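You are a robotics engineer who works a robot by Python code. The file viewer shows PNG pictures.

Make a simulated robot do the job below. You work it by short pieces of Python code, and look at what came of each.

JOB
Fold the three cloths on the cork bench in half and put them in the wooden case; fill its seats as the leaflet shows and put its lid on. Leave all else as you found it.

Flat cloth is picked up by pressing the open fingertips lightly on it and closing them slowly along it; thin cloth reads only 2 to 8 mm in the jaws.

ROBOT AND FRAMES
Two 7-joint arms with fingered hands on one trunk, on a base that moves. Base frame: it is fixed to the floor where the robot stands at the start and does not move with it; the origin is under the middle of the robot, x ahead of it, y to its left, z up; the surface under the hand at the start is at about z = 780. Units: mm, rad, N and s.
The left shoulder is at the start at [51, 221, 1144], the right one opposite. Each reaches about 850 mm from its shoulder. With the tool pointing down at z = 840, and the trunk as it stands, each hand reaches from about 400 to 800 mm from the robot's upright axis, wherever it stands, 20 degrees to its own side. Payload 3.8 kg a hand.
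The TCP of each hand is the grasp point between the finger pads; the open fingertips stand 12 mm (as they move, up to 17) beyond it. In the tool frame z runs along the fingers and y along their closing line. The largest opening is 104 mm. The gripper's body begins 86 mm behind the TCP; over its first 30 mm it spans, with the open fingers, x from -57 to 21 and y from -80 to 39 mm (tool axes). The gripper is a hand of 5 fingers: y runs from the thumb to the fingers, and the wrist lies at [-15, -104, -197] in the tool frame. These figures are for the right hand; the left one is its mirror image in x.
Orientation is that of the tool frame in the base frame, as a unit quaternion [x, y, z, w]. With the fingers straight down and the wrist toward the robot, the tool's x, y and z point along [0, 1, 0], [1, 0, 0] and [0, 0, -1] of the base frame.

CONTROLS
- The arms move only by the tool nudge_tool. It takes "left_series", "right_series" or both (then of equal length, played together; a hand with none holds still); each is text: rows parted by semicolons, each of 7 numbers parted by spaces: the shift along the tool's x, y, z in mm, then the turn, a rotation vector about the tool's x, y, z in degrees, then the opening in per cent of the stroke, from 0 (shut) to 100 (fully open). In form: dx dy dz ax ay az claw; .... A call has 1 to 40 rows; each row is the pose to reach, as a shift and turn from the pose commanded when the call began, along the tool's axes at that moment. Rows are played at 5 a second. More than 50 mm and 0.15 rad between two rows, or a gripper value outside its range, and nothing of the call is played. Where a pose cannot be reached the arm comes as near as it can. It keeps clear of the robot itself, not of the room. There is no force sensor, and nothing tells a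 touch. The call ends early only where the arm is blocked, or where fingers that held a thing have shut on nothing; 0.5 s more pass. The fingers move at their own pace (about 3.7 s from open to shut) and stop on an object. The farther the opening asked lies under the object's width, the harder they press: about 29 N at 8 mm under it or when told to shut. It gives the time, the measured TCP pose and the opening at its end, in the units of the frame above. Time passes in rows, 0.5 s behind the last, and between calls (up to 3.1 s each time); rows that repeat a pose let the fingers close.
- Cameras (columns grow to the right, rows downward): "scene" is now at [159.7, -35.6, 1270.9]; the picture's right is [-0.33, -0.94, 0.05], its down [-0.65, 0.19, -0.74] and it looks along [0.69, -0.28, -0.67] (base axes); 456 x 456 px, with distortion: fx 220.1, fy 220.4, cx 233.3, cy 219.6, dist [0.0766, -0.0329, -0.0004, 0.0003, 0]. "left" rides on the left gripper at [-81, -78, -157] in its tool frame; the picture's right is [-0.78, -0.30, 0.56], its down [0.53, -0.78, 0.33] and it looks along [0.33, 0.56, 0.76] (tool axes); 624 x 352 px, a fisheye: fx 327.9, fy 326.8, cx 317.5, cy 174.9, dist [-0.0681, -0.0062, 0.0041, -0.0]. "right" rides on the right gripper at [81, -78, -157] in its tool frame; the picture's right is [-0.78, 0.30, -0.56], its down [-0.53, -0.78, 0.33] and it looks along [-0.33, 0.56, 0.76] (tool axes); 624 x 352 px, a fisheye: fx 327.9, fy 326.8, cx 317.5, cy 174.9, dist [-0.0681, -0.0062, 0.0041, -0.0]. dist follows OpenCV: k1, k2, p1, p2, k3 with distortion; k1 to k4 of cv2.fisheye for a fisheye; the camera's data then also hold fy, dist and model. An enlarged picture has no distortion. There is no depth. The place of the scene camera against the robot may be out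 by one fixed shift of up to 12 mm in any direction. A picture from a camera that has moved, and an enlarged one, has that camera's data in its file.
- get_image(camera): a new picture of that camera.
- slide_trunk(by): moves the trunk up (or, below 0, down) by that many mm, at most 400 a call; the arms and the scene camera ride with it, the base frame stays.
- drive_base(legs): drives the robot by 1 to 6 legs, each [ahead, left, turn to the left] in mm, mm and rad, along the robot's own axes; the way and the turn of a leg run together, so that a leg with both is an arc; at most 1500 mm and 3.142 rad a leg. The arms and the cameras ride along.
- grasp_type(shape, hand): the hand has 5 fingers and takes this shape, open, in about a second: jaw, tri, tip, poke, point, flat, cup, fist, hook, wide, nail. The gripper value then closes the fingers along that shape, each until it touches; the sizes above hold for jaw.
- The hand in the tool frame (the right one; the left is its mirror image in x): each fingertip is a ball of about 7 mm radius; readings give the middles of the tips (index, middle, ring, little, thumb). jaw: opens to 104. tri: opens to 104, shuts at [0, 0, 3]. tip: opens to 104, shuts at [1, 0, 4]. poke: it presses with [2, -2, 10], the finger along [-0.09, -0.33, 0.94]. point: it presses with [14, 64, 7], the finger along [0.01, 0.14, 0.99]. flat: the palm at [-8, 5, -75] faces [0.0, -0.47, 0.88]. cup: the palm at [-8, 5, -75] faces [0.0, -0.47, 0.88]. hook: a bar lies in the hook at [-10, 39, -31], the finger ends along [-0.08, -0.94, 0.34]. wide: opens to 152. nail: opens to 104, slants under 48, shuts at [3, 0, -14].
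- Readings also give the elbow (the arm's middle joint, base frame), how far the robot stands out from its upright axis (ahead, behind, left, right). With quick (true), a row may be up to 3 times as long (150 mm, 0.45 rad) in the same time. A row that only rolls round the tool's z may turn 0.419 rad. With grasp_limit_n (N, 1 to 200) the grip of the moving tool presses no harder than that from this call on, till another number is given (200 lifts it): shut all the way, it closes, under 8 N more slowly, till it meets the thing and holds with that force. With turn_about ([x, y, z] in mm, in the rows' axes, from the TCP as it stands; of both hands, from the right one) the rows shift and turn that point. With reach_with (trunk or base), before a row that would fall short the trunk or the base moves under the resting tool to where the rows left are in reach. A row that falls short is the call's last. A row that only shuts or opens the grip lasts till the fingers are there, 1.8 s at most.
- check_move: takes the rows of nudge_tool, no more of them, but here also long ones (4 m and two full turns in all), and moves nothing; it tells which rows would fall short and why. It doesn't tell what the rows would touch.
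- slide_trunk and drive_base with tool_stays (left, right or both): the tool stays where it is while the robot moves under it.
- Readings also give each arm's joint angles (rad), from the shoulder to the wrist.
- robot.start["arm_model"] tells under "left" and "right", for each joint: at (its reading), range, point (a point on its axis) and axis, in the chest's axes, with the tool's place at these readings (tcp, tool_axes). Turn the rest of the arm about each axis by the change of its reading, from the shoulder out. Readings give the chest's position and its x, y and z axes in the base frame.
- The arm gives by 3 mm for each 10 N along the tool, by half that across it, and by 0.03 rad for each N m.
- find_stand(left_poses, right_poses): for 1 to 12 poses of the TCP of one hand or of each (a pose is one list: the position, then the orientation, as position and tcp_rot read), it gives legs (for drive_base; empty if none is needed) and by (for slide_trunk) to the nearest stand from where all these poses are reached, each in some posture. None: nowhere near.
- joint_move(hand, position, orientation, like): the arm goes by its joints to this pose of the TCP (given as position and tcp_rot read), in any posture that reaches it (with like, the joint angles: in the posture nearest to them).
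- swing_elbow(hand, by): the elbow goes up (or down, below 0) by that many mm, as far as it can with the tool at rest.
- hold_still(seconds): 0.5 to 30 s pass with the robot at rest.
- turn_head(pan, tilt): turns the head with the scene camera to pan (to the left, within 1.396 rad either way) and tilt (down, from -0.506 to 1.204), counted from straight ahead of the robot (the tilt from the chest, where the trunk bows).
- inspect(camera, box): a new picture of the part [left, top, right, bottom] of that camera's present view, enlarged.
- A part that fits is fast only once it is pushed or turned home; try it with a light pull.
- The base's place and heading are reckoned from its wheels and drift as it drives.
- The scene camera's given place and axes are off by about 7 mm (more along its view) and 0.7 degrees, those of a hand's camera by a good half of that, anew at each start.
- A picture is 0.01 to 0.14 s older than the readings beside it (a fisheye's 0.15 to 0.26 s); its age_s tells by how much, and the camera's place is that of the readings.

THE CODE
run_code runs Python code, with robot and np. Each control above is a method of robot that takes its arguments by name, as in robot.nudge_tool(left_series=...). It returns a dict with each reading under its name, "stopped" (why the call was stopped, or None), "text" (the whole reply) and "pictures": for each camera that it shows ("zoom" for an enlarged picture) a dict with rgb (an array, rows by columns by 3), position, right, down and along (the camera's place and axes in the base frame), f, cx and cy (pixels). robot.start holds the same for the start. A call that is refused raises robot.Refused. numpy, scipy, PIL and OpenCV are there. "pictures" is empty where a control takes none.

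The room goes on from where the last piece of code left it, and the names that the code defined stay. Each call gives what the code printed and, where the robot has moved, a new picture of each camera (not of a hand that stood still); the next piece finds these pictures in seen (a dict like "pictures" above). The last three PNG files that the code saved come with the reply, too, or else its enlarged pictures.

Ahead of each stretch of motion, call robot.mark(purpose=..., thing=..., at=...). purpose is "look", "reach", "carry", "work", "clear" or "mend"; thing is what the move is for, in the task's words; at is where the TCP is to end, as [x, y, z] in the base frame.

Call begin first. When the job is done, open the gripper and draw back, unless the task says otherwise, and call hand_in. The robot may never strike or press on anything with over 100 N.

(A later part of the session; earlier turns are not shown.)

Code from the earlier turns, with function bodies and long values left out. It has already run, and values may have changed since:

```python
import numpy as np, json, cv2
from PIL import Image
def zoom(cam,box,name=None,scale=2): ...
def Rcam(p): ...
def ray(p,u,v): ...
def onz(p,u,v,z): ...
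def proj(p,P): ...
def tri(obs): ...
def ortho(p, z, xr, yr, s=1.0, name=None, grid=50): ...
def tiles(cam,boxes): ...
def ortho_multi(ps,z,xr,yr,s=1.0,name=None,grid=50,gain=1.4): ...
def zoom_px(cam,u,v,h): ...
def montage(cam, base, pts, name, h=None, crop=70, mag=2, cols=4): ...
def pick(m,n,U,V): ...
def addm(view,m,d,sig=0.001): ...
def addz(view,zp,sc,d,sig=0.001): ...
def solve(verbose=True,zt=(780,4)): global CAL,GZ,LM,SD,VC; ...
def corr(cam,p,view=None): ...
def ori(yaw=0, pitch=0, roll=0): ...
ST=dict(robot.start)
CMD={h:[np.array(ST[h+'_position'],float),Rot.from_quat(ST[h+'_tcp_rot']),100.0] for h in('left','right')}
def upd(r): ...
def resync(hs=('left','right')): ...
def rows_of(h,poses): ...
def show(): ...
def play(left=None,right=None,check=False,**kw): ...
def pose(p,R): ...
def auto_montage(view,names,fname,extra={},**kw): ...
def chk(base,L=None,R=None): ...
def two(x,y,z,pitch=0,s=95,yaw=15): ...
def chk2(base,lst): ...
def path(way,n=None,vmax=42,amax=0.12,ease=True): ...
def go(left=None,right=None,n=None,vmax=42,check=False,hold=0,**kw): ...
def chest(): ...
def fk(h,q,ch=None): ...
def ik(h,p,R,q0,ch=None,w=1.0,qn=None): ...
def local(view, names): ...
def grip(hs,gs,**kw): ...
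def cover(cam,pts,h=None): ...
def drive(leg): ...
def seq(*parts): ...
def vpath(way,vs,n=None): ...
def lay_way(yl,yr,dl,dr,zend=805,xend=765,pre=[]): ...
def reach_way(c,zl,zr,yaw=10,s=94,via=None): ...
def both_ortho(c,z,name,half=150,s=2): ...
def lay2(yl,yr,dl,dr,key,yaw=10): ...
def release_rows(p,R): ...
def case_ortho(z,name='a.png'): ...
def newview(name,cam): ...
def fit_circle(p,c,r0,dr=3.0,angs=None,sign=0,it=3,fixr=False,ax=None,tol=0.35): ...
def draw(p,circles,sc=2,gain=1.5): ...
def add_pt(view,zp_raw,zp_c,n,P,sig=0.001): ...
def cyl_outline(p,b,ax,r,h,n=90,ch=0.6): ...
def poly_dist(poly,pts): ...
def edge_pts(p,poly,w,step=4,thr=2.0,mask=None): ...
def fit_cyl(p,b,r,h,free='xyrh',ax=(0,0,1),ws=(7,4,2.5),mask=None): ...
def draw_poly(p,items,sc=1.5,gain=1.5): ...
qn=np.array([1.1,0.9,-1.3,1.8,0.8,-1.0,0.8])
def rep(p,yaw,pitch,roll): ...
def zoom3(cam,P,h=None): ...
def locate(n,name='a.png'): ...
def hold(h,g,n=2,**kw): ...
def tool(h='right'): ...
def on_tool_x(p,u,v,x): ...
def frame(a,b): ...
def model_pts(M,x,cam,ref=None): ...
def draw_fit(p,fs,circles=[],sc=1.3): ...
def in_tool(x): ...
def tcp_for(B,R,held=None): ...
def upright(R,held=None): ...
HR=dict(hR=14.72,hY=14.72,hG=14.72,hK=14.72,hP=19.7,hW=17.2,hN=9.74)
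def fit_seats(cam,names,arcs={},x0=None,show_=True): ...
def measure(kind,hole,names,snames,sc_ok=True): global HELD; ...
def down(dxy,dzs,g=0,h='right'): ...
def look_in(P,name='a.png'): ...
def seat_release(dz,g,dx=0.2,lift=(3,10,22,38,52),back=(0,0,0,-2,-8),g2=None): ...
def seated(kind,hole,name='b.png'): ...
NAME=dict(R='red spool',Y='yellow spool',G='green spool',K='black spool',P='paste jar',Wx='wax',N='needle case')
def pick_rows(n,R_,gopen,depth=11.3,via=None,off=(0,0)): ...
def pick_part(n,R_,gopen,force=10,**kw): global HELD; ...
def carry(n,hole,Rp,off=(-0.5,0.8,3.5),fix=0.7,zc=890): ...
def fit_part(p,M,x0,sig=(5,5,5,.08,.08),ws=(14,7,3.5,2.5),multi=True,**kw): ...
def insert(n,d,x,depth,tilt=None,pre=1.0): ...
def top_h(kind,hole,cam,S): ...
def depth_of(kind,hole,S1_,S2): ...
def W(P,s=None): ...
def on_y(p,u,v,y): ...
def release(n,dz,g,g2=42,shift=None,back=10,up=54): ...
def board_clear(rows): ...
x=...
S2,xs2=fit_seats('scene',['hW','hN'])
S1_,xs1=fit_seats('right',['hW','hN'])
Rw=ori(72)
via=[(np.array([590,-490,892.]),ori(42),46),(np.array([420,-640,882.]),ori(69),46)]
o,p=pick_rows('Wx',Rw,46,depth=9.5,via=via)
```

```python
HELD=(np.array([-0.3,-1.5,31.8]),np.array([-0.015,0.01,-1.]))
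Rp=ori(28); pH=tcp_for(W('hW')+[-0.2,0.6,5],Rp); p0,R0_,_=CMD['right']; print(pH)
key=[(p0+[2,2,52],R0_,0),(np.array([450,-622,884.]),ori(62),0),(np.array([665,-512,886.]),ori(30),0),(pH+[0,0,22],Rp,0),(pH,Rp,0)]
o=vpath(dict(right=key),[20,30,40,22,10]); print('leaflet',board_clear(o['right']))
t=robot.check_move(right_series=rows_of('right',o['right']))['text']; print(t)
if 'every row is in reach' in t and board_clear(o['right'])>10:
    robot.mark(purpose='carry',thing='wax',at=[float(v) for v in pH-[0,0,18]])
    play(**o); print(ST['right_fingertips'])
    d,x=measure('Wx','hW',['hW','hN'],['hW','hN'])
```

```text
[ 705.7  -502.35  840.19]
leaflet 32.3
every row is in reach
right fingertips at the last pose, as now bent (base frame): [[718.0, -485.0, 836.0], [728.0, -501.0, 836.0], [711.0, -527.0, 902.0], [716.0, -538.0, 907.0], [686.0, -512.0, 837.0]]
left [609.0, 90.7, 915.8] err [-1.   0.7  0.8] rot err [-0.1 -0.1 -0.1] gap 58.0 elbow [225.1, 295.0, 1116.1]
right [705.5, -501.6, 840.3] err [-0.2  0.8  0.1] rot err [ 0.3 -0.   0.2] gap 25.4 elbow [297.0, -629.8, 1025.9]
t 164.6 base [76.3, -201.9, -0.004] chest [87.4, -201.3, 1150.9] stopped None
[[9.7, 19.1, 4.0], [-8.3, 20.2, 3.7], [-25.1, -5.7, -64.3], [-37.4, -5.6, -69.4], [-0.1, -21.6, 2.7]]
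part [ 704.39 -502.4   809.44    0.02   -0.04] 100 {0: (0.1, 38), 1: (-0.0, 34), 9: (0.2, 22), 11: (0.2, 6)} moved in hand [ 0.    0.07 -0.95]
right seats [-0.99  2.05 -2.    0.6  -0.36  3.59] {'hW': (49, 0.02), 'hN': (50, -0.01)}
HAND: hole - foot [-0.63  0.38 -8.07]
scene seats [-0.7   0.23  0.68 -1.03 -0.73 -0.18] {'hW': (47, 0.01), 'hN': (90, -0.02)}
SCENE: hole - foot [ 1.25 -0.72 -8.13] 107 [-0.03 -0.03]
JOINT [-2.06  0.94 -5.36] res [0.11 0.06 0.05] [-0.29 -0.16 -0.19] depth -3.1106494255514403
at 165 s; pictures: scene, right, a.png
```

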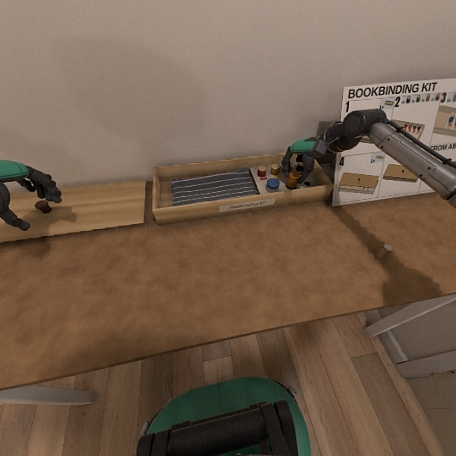

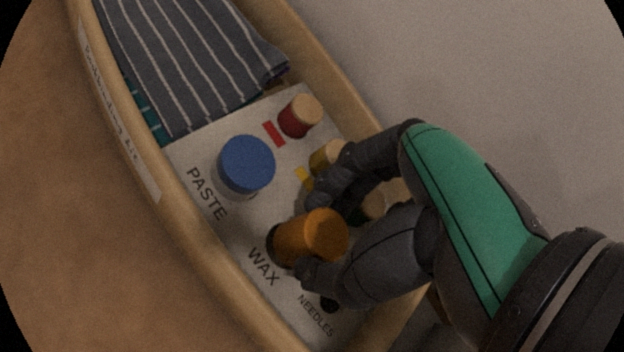

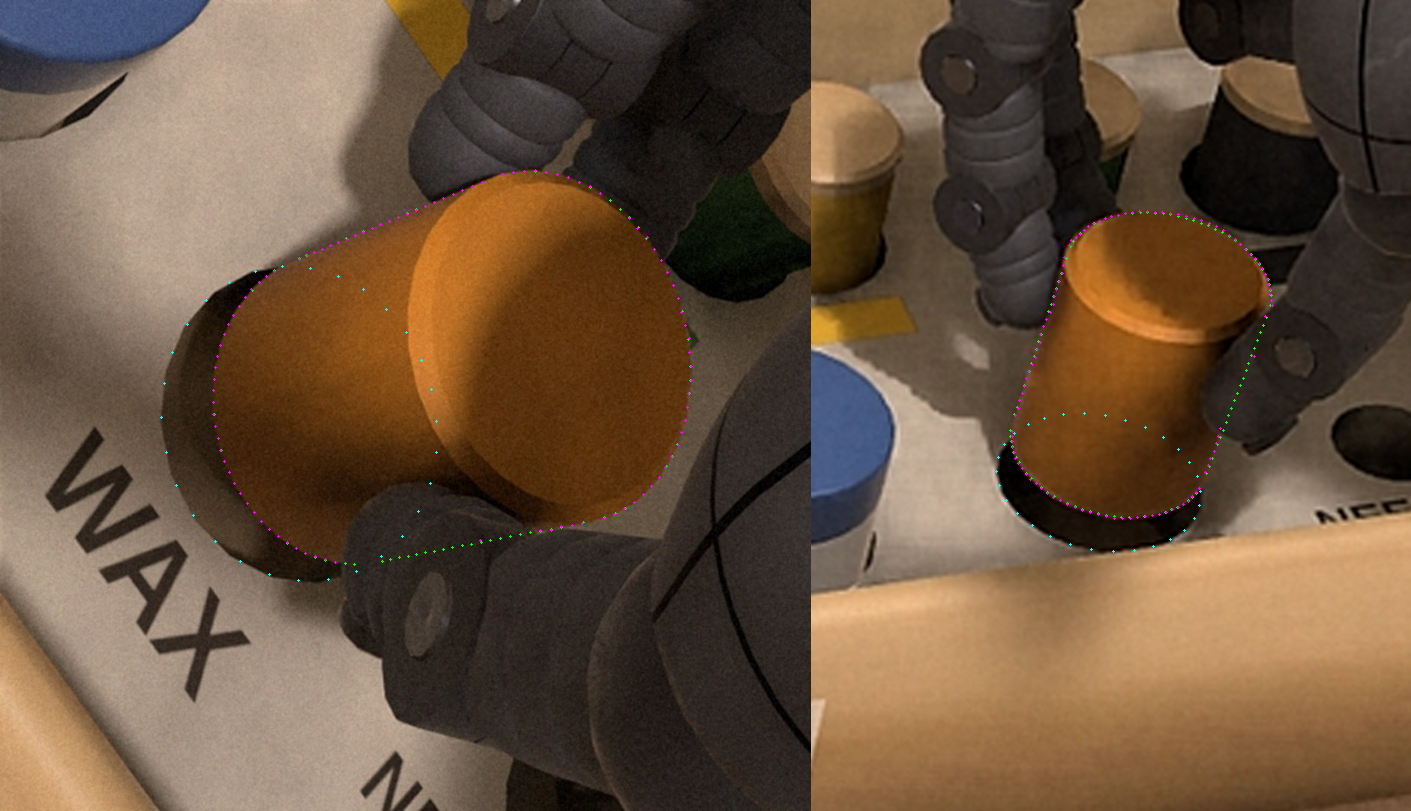

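```python
insert('Wx',(-1.35,0.4,-6.6),x,4,tilt=(0.0,-0.03))
look_in(W('hW')+[0,0,14])
```

```text
left [609.0, 90.7, 915.8] err [-1.   0.7  0.8] rot err [-0.1 -0.1 -0.1] gap 58.0 elbow [225.1, 295.0, 1116.1]
right [704.4, -500.8, 829.1] err [ 0.   0.2 -0.4] rot err [-0.2 -0.1  0.2] gap 25.7 elbow [297.2, -628.1, 1024.1]
t 166.2 base [76.3, -201.9, -0.004] chest [87.5, -201.3, 1150.9] stopped None
[[9.7, 19.1, 4.0], [-8.3, 19.8, 4.0], [-25.1, -5.7, -64.3], [-37.4, -5.6, -69.4], [-0.3, -22.1, 3.1]]
at 166 s; pictures: scene, right, a.png
```

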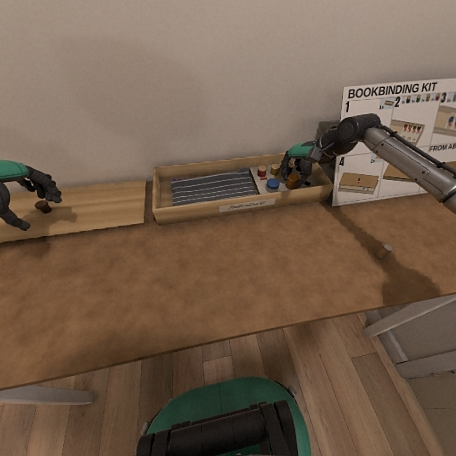

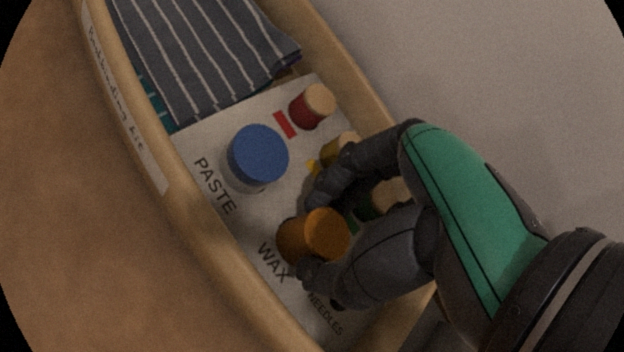

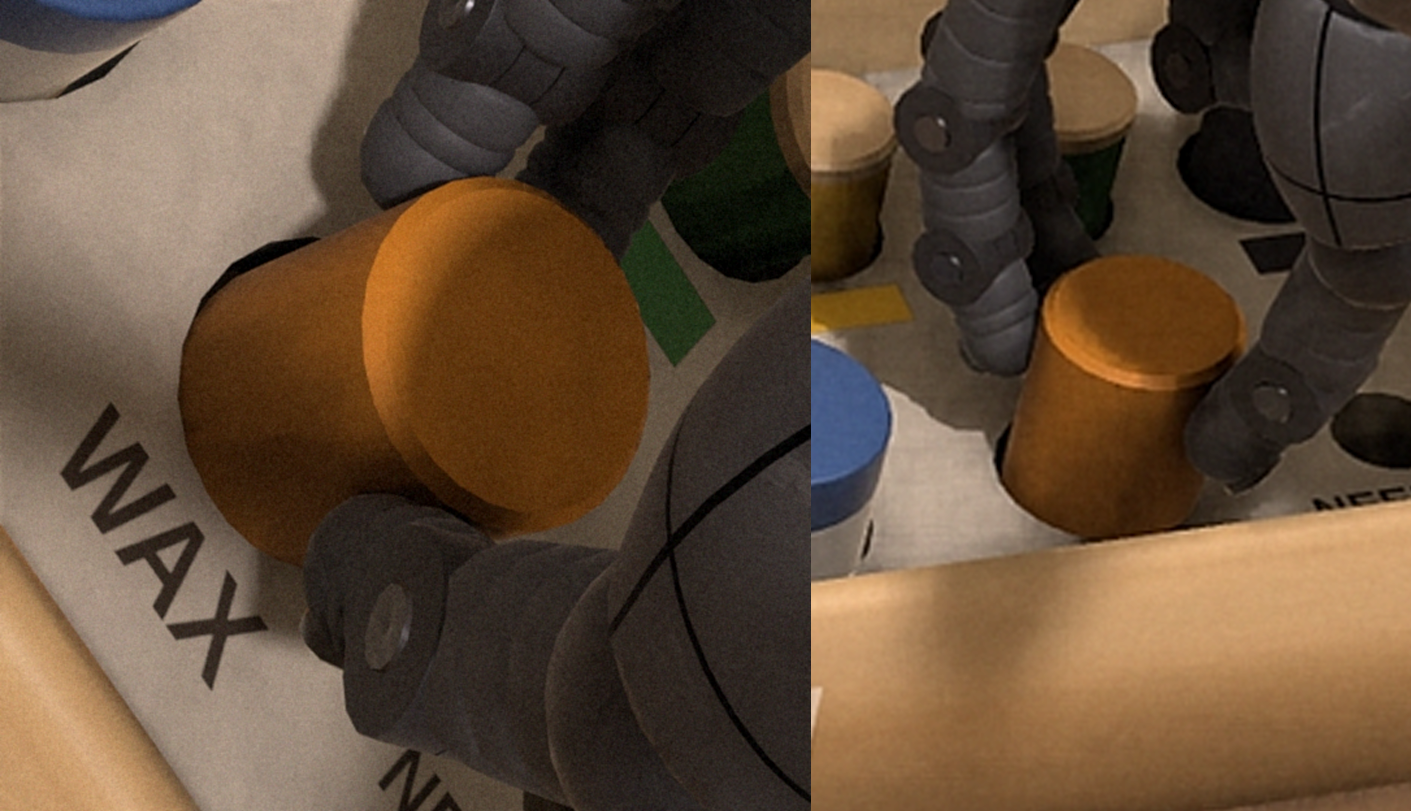

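```python
def release(n,dz,g,g2=42,shift=None,back=10,up=54,dxy=(0,0),side=0):
    p,R,_=CMD['right']; q=p+[dxy[0],dxy[1],-dz]
    c=HELD[0]+HELD[1]*(HELD[0][2]-3.5)/max(1e-6,-HELD[1][2])
    s=R.apply([0,c[1]-0.5,0]) if shift is None else np.array(shift,float); s[2]=0
    robot.mark(purpose='clear',thing=NAME[n],at=[float(v) for v in q+[-back,side,up]])
    rows=[((p+q)/2,R,0),(q,R,0)] if dz else []
    rows+=[(q+s*.15,R,g),(q+s*.6,R,g),(q+s,R,g),(q+s+[0,0,.3],R,g)]+[(q+s+[-b*back,b*side,z],R,g if z<25 else g2) for z,b in zip((3,10,22,39,up),(0,0,0,.3,1))]
    play(right=rows)
release('Wx',7,33.5,g2=34,back=10,up=60,dxy=(0.5,0.4))
S2,xs2=fit_seats('scene',['hN']); S1_,xs1=fit_seats('right',['hN'])
seated('Wx','hW')
```

```text
left [608.7, 90.8, 915.6] err [-1.3  0.8  0.6] rot err [-0.1 -0.1 -0.1] gap 58.0 elbow [225.0, 294.9, 1117.0]
right [692.8, -501.3, 882.7] err [-0.4  0.2  0.2] rot err [-0.2 -0.2  0.2] gap 33.7 elbow [291.0, -642.0, 1044.0]
t 169.7 base [76.3, -201.9, -0.004] chest [86.8, -201.3, 1151.8] stopped None
scene seats [-0.07 -0.22 -0.06  0.4  -0.11  0.  ] {'hN': (89, 0.01)}
right seats [-1.12  2.14  0.03 -0.28  0.2  -0.22] {'hN': (33, 0.01)}
hW foot at [ -0.37   0.38 786.96] 84
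at 170 s; pictures: scene, right, b.png
```

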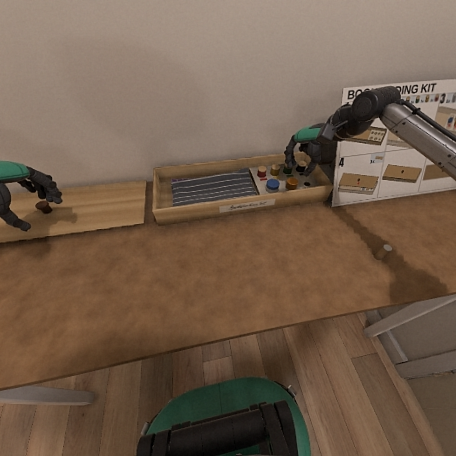

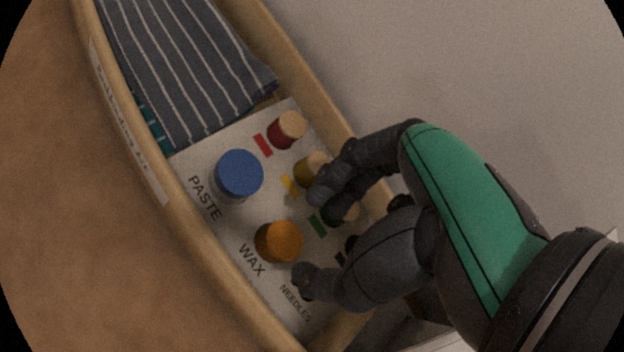

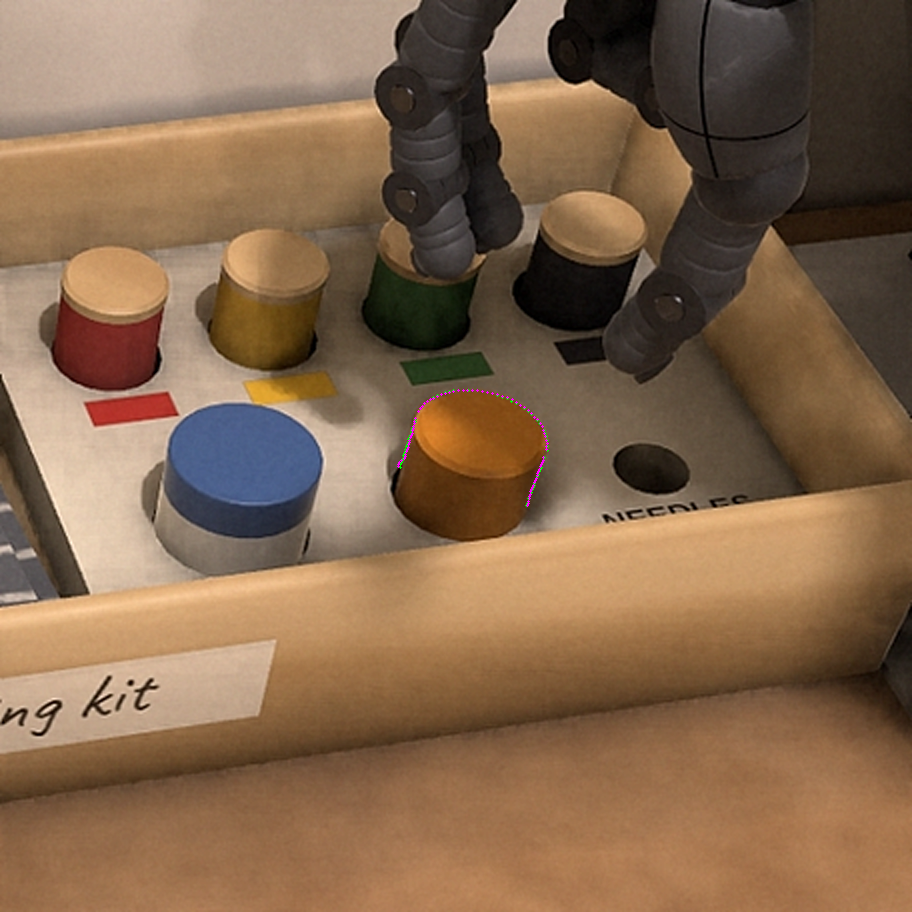

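```python
Rn=ori(40,0,-28)
via=[(np.array([600,-520,892.]),ori(33,0,-8),32),(np.array([465,-622,884.]),ori(39,0,-26),30)]
o,p=pick_rows('N',Rn,30,depth=12,via=via); print(board_clear(o['right']),len(o['right']))
pick_part('N',Rn,30,force=7,depth=12,via=via)
```

```text
52.6 14
left [608.9, 90.7, 915.7] err [-1.1  0.7  0.7] rot err [-0.1 -0.1 -0.1] gap 58.0 elbow [225.0, 295.1, 1116.1]
right [444.2, -635.0, 816.0] err [0.6 0.  0.1] rot err [ 0.  -0.2  0.2] gap 8.8 elbow [56.9, -703.0, 1196.1]
t 174.5 base [76.3, -201.9, -0.004] chest [87.2, -201.4, 1151.3] stopped None
[[9.0, 11.6, 3.9], [-8.3, 11.2, 4.7], [-25.0, -7.0, -63.0], [-36.5, -7.6, -67.4], [0.4, -15.0, 3.3]]
[ 444.98 -637.73  781.49   -0.04    0.02] 88 {0: (0.0, 32), 1: (-0.0, 36), 9: (0.2, 15), 11: (-0.7, 5)}
(array([13.98, -1.27, 31.66]), array([-0.44, -0.01, -0.9 ]))
at 174 s; pictures: scene, right, a.png
```

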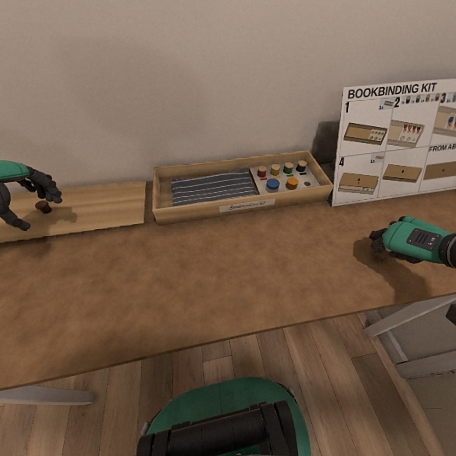

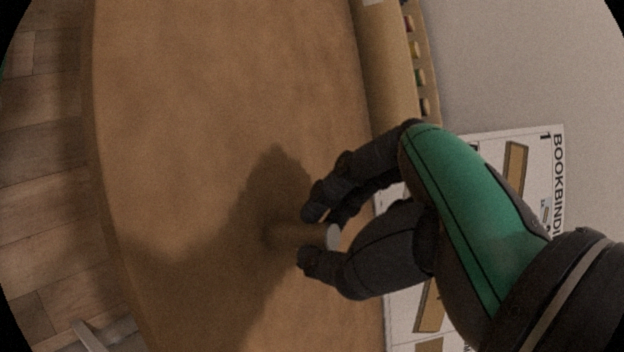

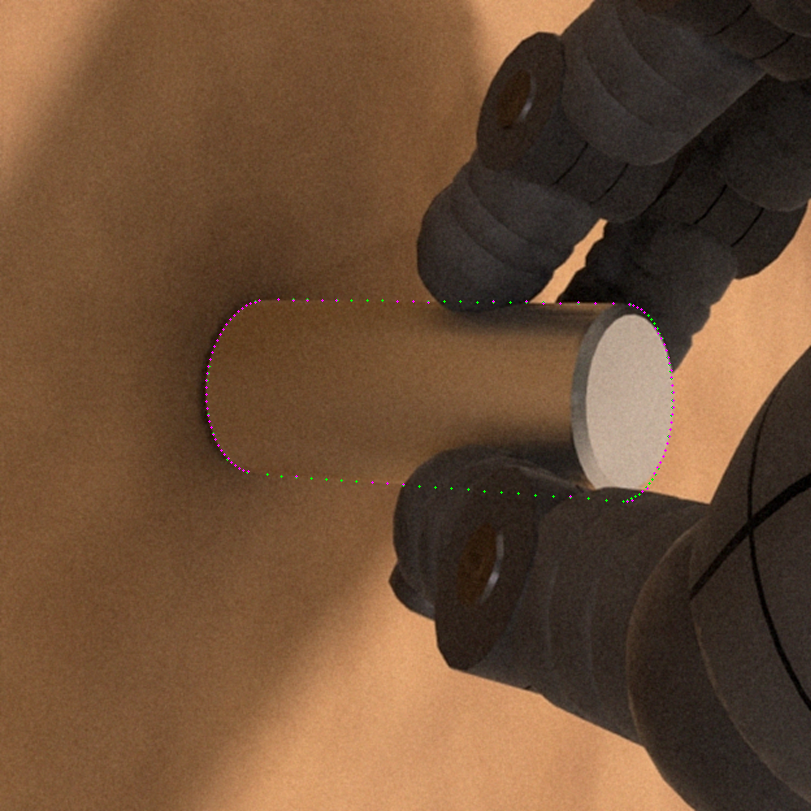

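```python
Rp=upright(ori(0,0,-26)); pH=tcp_for(W('hN')+[-0.3,1.2,4],Rp); p0,R0_,_=CMD['right']; print(pH)
key=[(p0+[3,2,36],R0_,0),(np.array([495,-612,888.]),ori(32,0,-27),0),(np.array([668,-538,893.]),ori(3,0,-26),0),(pH+[0,2,24],Rp,0),(pH,Rp,0)]
o=vpath(dict(right=key),[16,28,38,20,10]); print('leaflet',board_clear(o['right']),board_clear([(pH-[0,0,18],Rp,0),(pH+[0,0,40],Rp,0)]))
t=robot.check_move(right_series=rows_of('right',o['right']))['text']; print(t)
if 'every row is in reach' in t and board_clear(o['right'])>10:
    robot.mark(purpose='carry',thing='needle case',at=[float(v) for v in pH-[0,0,18]])
    play(**o); print(ST['right_fingertips'])
    d,x=measure('N','hN',['hN'],['hN'])
```

```text
[ 707.25 -554.45  841.93]
leaflet 26.4 21.7
every row is in reach
right fingertips at the last pose, as now bent (base frame): [[719.0, -548.0, 834.0], [719.0, -564.0, 842.0], [701.0, -549.0, 910.0], [700.0, -557.0, 919.0], [692.0, -556.0, 840.0]]
left [609.1, 90.7, 915.7] err [-0.9  0.7  0.7] rot err [-0.1 -0.1 -0.1] gap 58.0 elbow [225.0, 295.0, 1117.0]
right [707.2, -553.9, 841.6] err [-0.   0.5 -0.3] rot err [-0.  -0.1  0.2] gap 9.5 elbow [310.0, -628.0, 1044.1]
t 178.2 base [76.3, -201.9, -0.004] chest [87.2, -201.5, 1151.7] stopped None
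[[9.6, 10.8, 4.0], [-7.7, 11.8, 3.7], [-26.0, -5.2, -66.0], [-37.1, -5.8, -69.6], [-0.1, -14.7, 3.0]]
part [ 705.31 -556.05  806.97   -0.01    0.01] 96 {0: (-0.1, 31), 1: (-0.0, 36), 9: (0.2, 19), 11: (-0.3, 10)} moved in hand [-0.81 -0.2   0.47]
right seats [-0.49  2.19 -0.51  0.1  -0.69 -0.16] {'hN': (60, -0.0)}
HAND: hole - foot [ 0.    1.4  -4.14]
scene seats [-0.74  0.22  0.68 -0.27  0.19 -0.07] {'hN': (50, 0.02)}
SCENE: hole - foot [ 2.39 -0.16 -4.1 ] 79 [0.   0.01]
JOINT [-0.31  2.08 -2.9 ] res [ 0.18 -0.24  0.35] [-0.49  0.65 -0.98] depth -1.3771267145717137
at 178 s; pictures: scene, right, a.png
```

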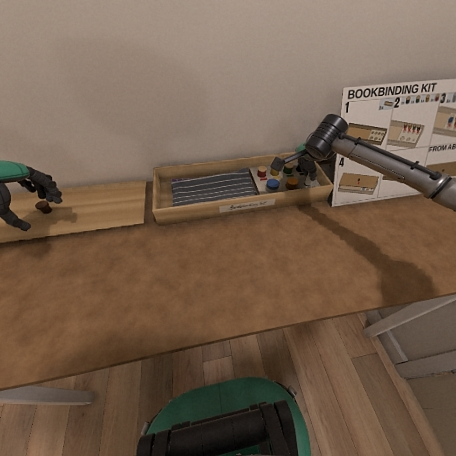

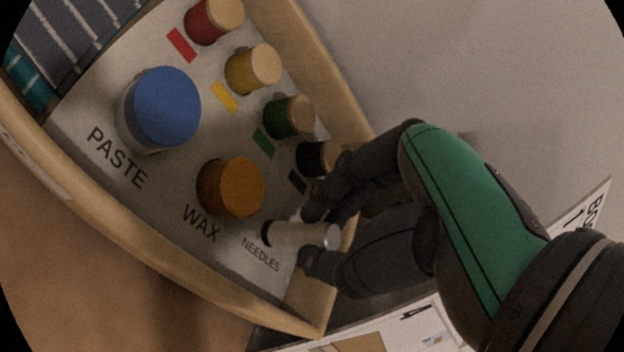

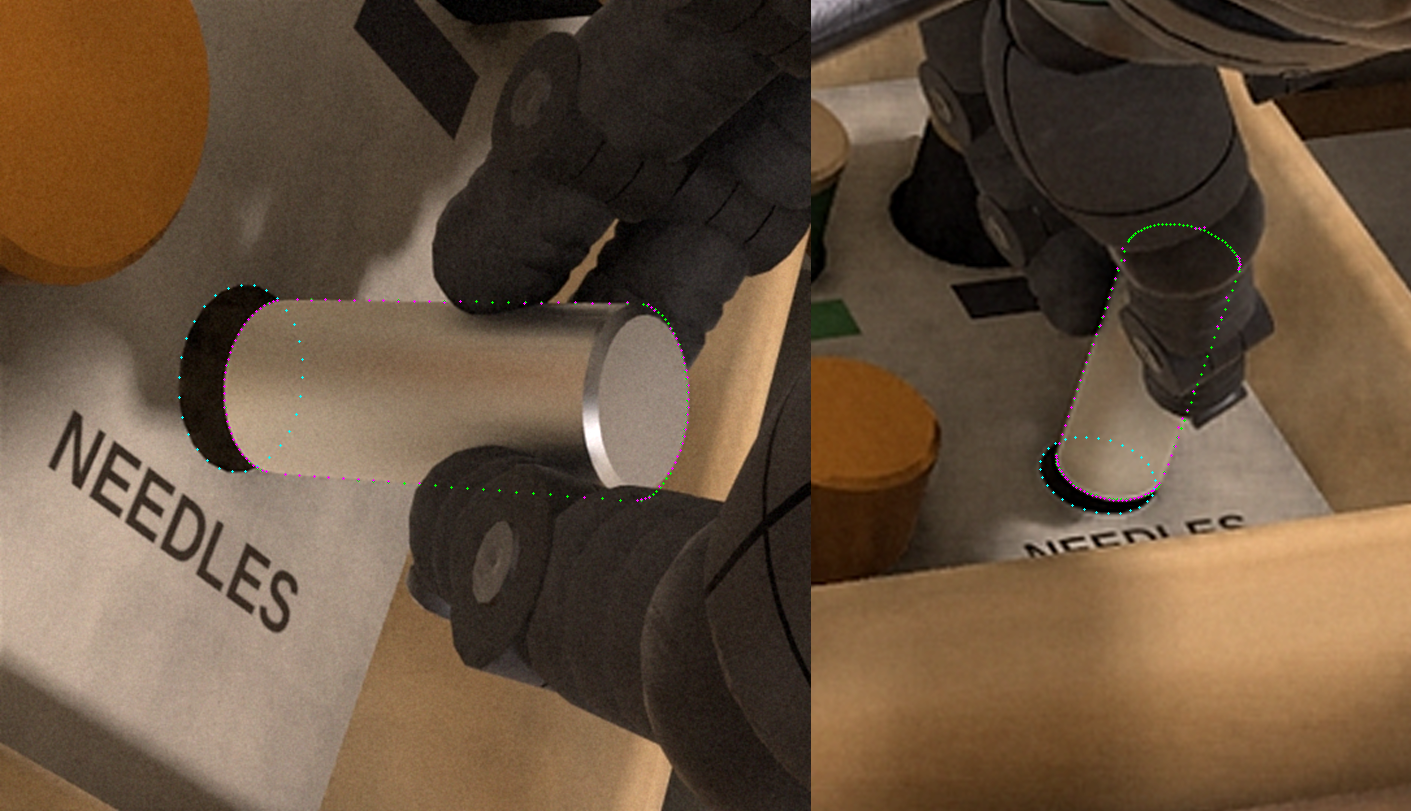

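```python
robot.mark(purpose='carry',thing='needle case',at=[707,-553,828])
down((-0.1,1.45),[0,0.3,1.5,3,4.5,6,8])
look_in(W('hN')+[0,0,14]); print(ST['right_fingertips'])
```

```text
left [609.1, 90.7, 915.6] err [-0.9  0.7  0.6] rot err [-0.1 -0.1 -0.1] gap 58.0 elbow [225.0, 295.0, 1117.0]
right [707.4, -553.4, 833.6] err [ 0.3 -0.4 -0.3] rot err [-0.  -0.1  0.2] gap 10.3 elbow [310.0, -626.0, 1040.9]
t 180.0 base [76.3, -201.9, -0.004] chest [87.3, -201.4, 1151.7] stopped None
[[9.6, 10.8, 4.0], [-7.7, 11.8, 3.7], [-26.0, -5.2, -66.0], [-37.1, -5.8, -69.6], [-0.1, -14.7, 3.0]]
at 180 s; pictures: scene, right, a.png
```

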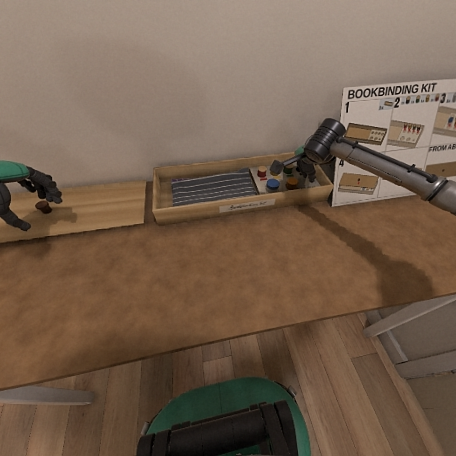

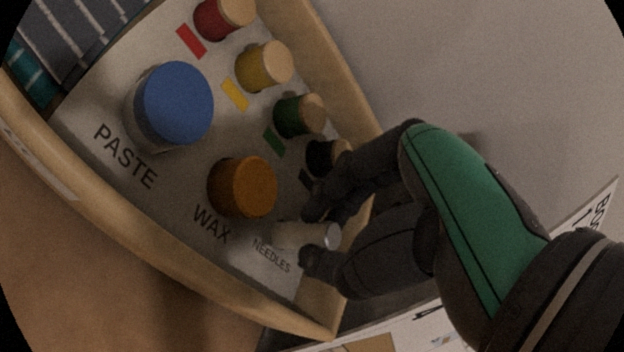

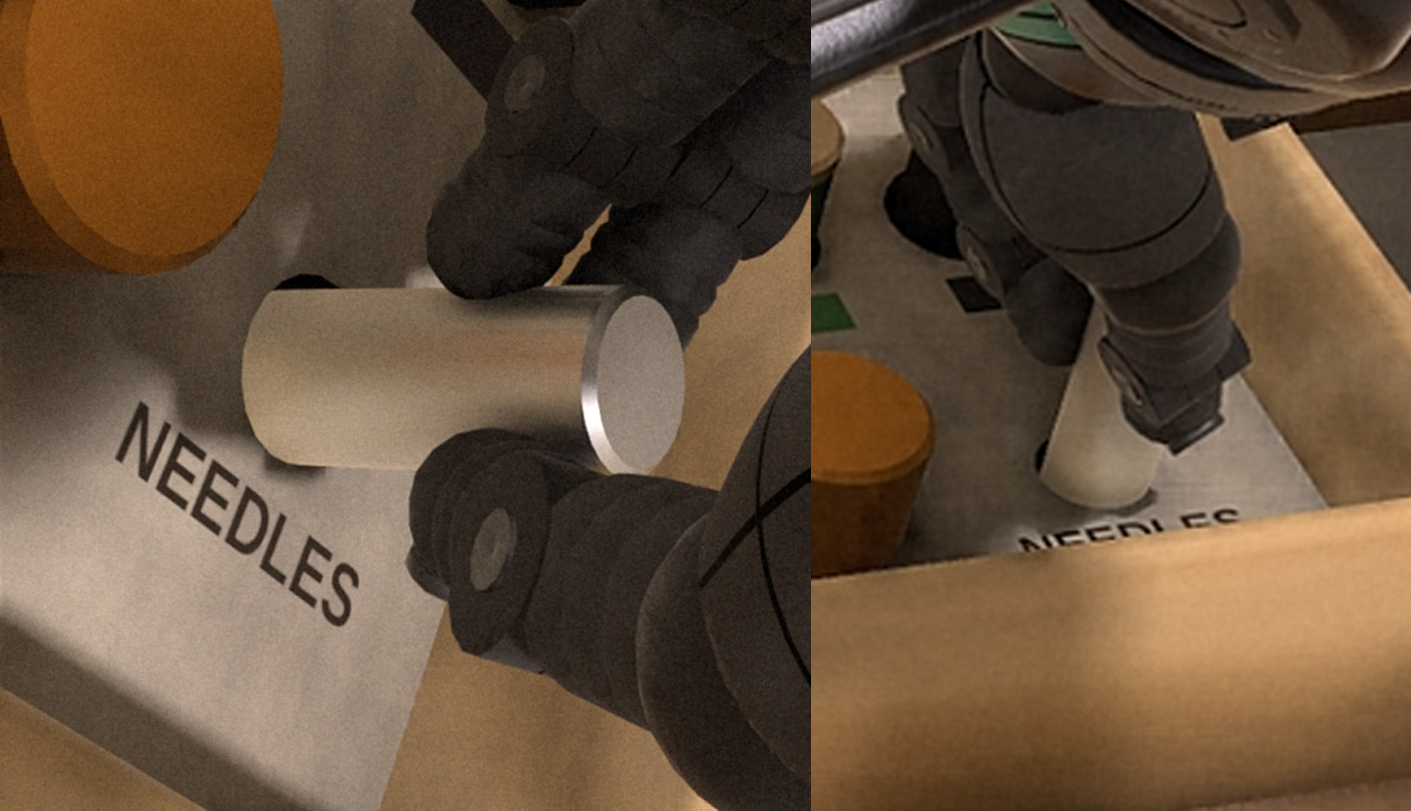

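```python
release('N',7,20,g2=30,back=12,up=62,dxy=(0.4,0.6),side=14)
seated('N','hN')
zz=zoom('right',[150,60,360,300],'a.png',1.5)
```

```text
left [608.9, 90.8, 915.7] err [-1.1  0.8  0.7] rot err [-0.1 -0.1 -0.1] gap 58.0 elbow [225.0, 295.0, 1117.0]
right [692.7, -538.3, 889.0] err [-0.2  0.1  0.1] rot err [-0.  -0.2  0.2] gap 32.0 elbow [307.8, -636.1, 1059.0]
t 183.4 base [76.3, -201.9, -0.004] chest [87.0, -201.3, 1151.5] stopped None
hN foot at [ -0.63  -0.94 786.02] 83
at 183 s; pictures: scene, right, b.png, a.png
```

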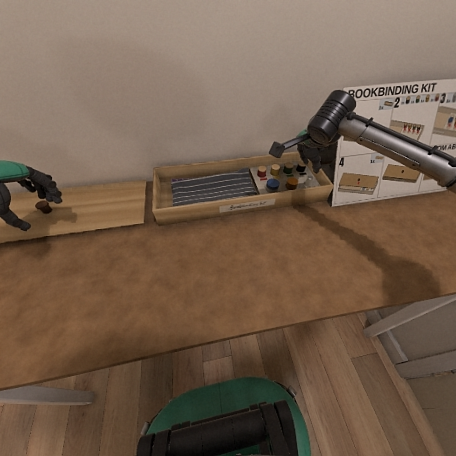

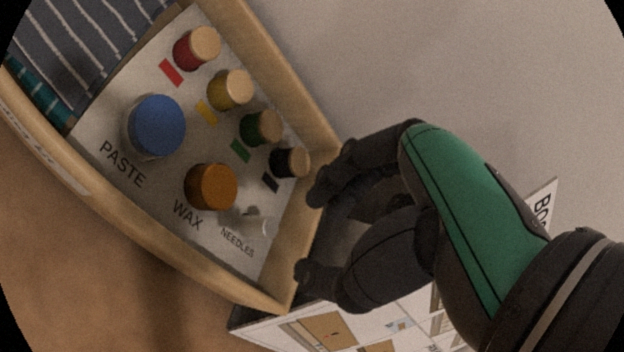

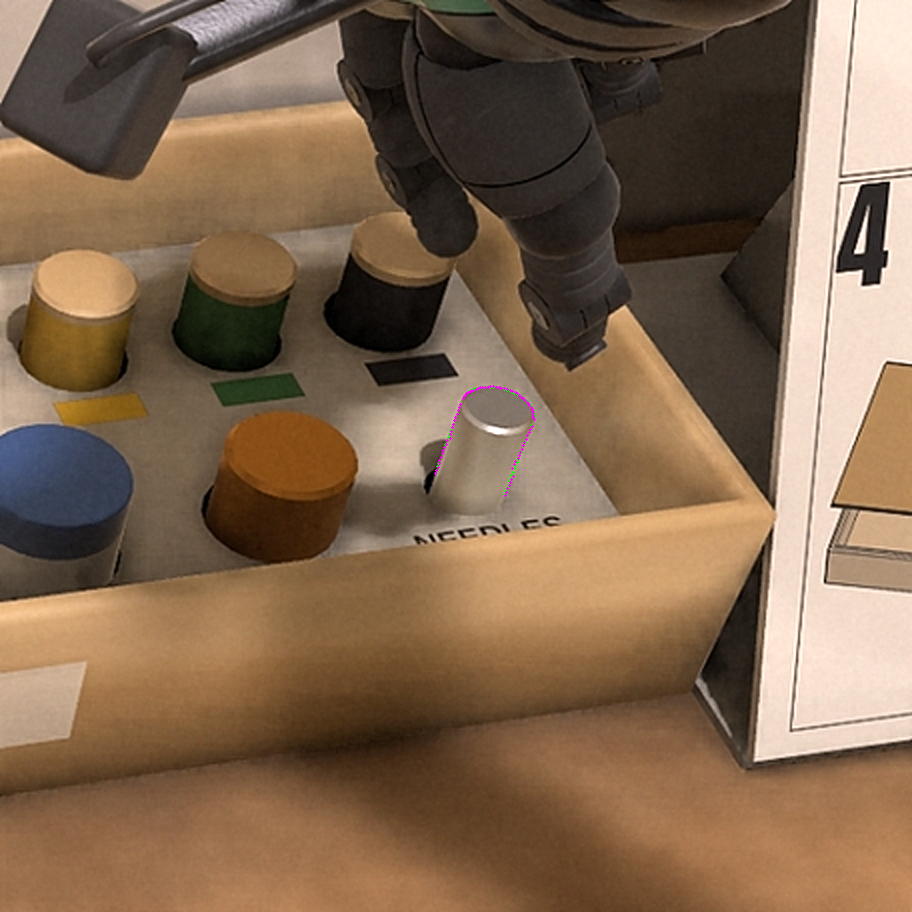

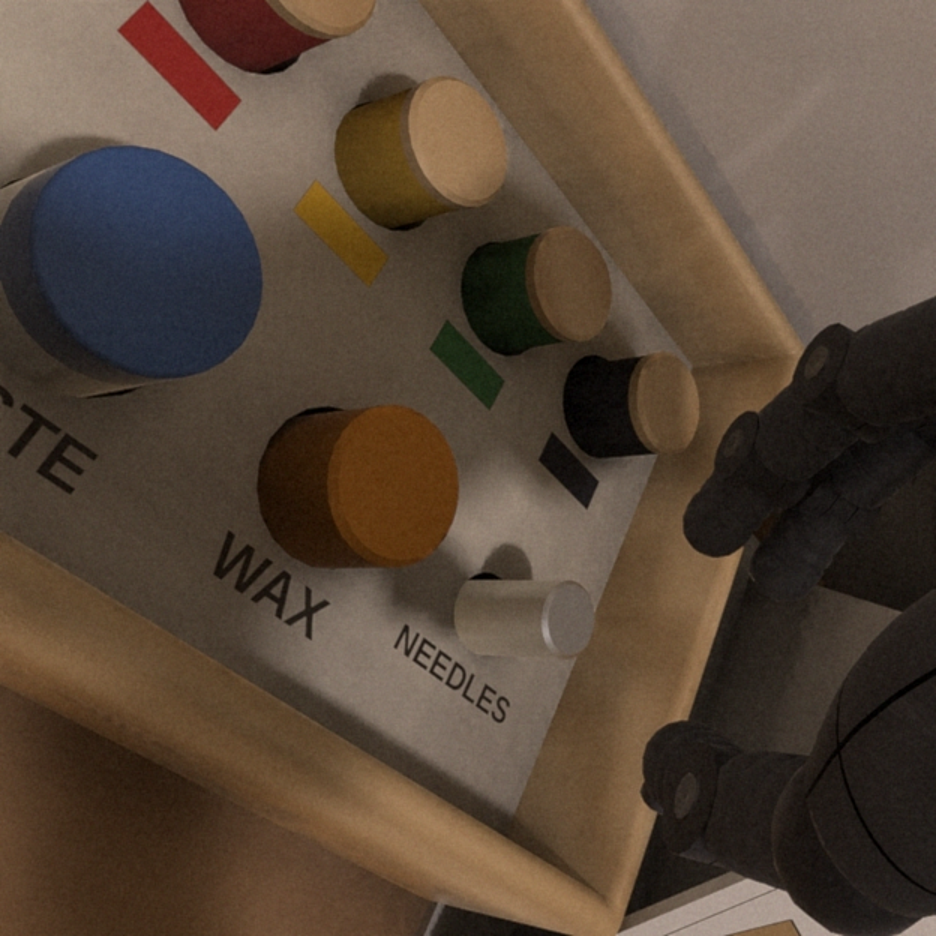

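```python
S={n:W(n) for n in HR}; S1_={n:W(n)+[-0.5,2.0,-0.5] for n in HR}
for k,hn in(('sp','hR'),('sp','hY'),('sp','hG'),('P','hP'),('Wx','hW'),('N','hN')):
    a,Fa,za=top_h(k,hn,'right',S1_); print(hn,'foot z',round(a[2],1),Fa['n'])
kn=W('knob'); print(kn,[W(n) for n in('lidNL','lidFL','lidNR','lidFR')])
cc=np.mean([W(n) for n in('cNL','cFL','cNR','cFR')],0); print('case',cc,[W(n) for n in('cNL','cFL','cNR','cFR')])
qL=np.array(ST['left_joint angles'])
for bx in(0,40,60):
  for yaw in(-15,-30):
    out=[]
    for p in([kn[0],kn[1],810],[cc[0],cc[1],862],[cc[0],cc[1],885]):
        q,e=ik('left',np.array(p)-[bx,0,0],ori(yaw),qn,w=0.3); out.append('e%.0f q2 %.2f q4 %.2f'%(e,q[1],q[3]))
    print(bx,yaw,out)
zk=zoom3('scene',kn-[0,0,10],38); zl_=zoom3('scene',W('lidNR'),38); zl2=zoom3('left',W('lidNR'),52); zl3=zoom3('left',W('lidFR'),52)
Image.fromarray(np.hstack([draw(zk,[],2)[200:712,100:800],draw(zl_,[],2)[200:712,100:800]])).save('a.png')
Image.fromarray(np.hstack([draw(zl2,[],1),draw(zl3,[],1)])).save('b.png')
```

```text
hR foot z 788.1 84
hY foot z 788.0 91
hG foot z 785.7 114
hP foot z 786.2 80
hW foot z 787.0 84
hN foot z 786.4 74
[735.57 185.73 814.91] [array([642.38, 432.94, 788.51]), array([820.47, 435.46, 788.51]), array([647.72, -65.69, 788.51]), array([826.07, -63.79, 788.51])]
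case [ 733.17 -350.54  838.91] [array([ 639.63, -102.05,  838.85]), array([816.65, -98.97, 838.91]), array([ 649.6 , -601.92,  838.88]), array([ 826.81, -599.23,  839.01])]
0 -15 ['e0 q2 0.86 q4 1.03', 'e0 q2 -0.28 q4 0.55', 'e0 q2 -0.26 q4 0.60']
0 -30 ['e0 q2 0.76 q4 0.83', 'e0 q2 -0.24 q4 0.56', 'e0 q2 -0.22 q4 0.61']
40 -15 ['e0 q2 1.03 q4 1.27', 'e0 q2 -0.12 q4 0.94', 'e0 q2 -0.11 q4 0.97']
40 -30 ['e0 q2 0.95 q4 1.13', 'e0 q2 -0.07 q4 0.95', 'e0 q2 -0.06 q4 0.98']
60 -15 ['e0 q2 1.11 q4 1.38', 'e0 q2 -0.07 q4 1.07', 'e0 q2 -0.06 q4 1.09']
60 -30 ['e0 q2 1.04 q4 1.25', 'e0 q2 -0.01 q4 1.09', 'e0 q2 -0.01 q4 1.11']
at 183 s; pictures: a.png, b.png
```

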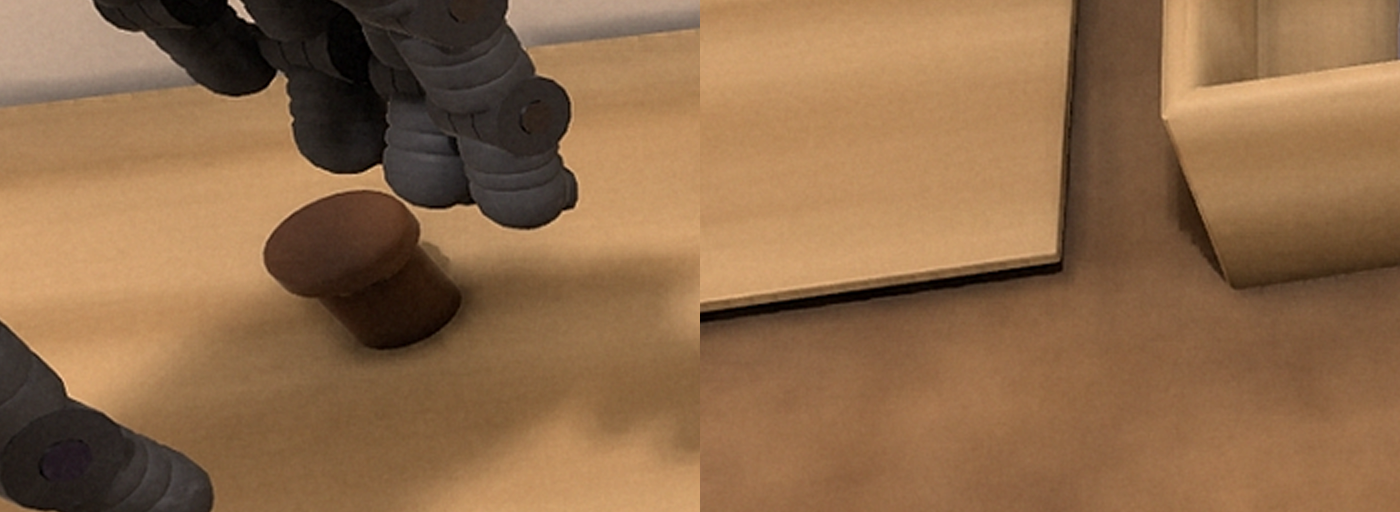

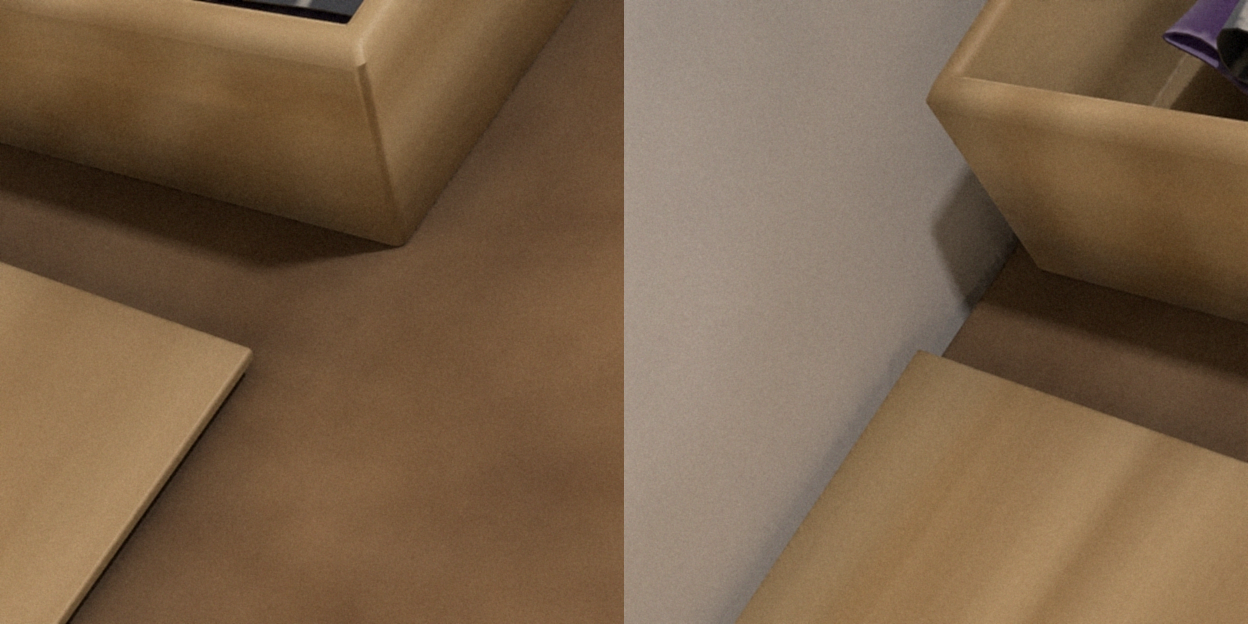

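```python
RL=ori(-22)
def lid_chk(b):
    return chk(b,L=[([kn[0],kn[1],845],RL),([kn[0],kn[1],804],RL),([kn[0]-12,kn[1],875],RL),([cc[0]-12,-100,878],RL),([cc[0]-8,cc[1]+10,875],RL),([cc[0],cc[1],866],RL),([cc[0],cc[1],848],RL),([cc[0],cc[1],900],RL)])
for b in((76,-202),(120,-250)): print(b,lid_chk(b))
p0,R0_,_=CMD['right']
oR=vpath(dict(right=[(np.array([620,-525,905.]),ori(8,0,-14),60),(np.array([490,-590,915.]),ori(12,0,0),70)]),[35,35]); print(board_clear(oR['right']))
print(robot.check_move(right_series=rows_of('right',oR['right']))['text'])
# what the right camera would see from there
def cam_at(h,p,R):
    c=dict(corr(h,robot.get_image(camera=h)['pictures'][h])); pT,RT=tool(h); Q=R*RT.inv()
    c.update(position=p+Q.apply(c['position']-pT),right=Q.apply(c['right']),down=Q.apply(c['down']),along=Q.apply(c['along'])); return c
for p,R in(([490,-590,915],ori(12)),([500,-640,915],ori(20)),([520,-650,900],ori(25))):
    c=cam_at('right',np.array(p,float),R); print(p,proj(c,[W('cNR'),W('cFR'),(W('cNR')+W('cNL'))/2]).round())
```

```text
(76, -202) every row is in reach
(120, -250) every row is in reach
37.8
every row is in reach
right fingertips at the last pose, as now bent (base frame): [[511.0, -576.0, 911.0], [514.0, -593.0, 911.0], [488.0, -616.0, 971.0], [489.0, -627.0, 977.0], [468.0, -596.0, 913.0]]
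[490, -590, 915] [[353. 142.]
 [395.  73.]
 [193.  -4.]]
[500, -640, 915] [[332. 127.]
 [391.  73.]
 [196. -22.]]
[520, -650, 900] [[334. 128.]
 [402.  80.]
 [205. -31.]]
at 183 s; pictures: scene
```

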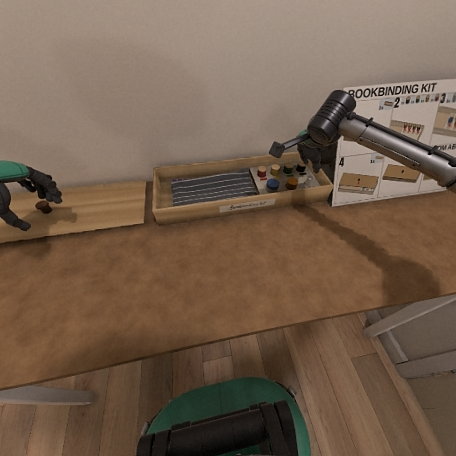

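```python
robot.mark(purpose='reach',thing='lid',at=[735,186,804])
r=robot.grasp_type(shape='tri',hand='left'); upd(r); CMD['left'][2]=100
CMD['left'][0]=CMD['left'][0]+[-0.9,0.6,0.6]
o=vpath(dict(left=[(np.array([690,150,895.]),ori(-23),48),(np.array([735.5,185.7,848.]),RL,44)],right=[(np.array([620,-528,905.]),ori(8,0,-14),60),(np.array([505,-665,905.]),ori(18),80)]),[30,32])
o['left']=[(p,R,44) for p,R,g in o['left']]
print(board_clear(o['right']))
play(**o); print(ST['left_fingertips'],ST['left_joint angles'])
zk=zoom3('left',kn-[0,0,12],52); zk2=zoom3('scene',kn-[0,0,12],38)
Image.fromarray(np.hstack([draw(zk,[],1.3),draw(zk2,[],2)[50:861,100:800]])).save('a.png')
```

```text
37.8
left [735.7, 186.0, 847.9] err [ 0.2  0.3 -0.1] rot err [ 0.2  0.1 -0. ] gap 46.3 elbow [317.0, 231.9, 1075.8]
right [504.5, -665.6, 905.1] err [-0.5 -0.6  0.1] rot err [-0.2 -0.  -0.2] gap 81.6 elbow [92.9, -710.1, 1191.9]
t 187.4 base [76.3, -201.9, -0.004] chest [87.3, -201.3, 1151.2] stopped None
[[-6.7, 30.2, 3.6], [9.4, 29.6, 3.3], [25.8, -8.4, -56.2], [36.3, -8.9, -62.0], [0.0, -31.7, 2.7]] [1.3, 0.906, -1.164, 1.018, 1.553, -0.897, -0.405]
at 187 s; pictures: scene, right, left, a.png
```

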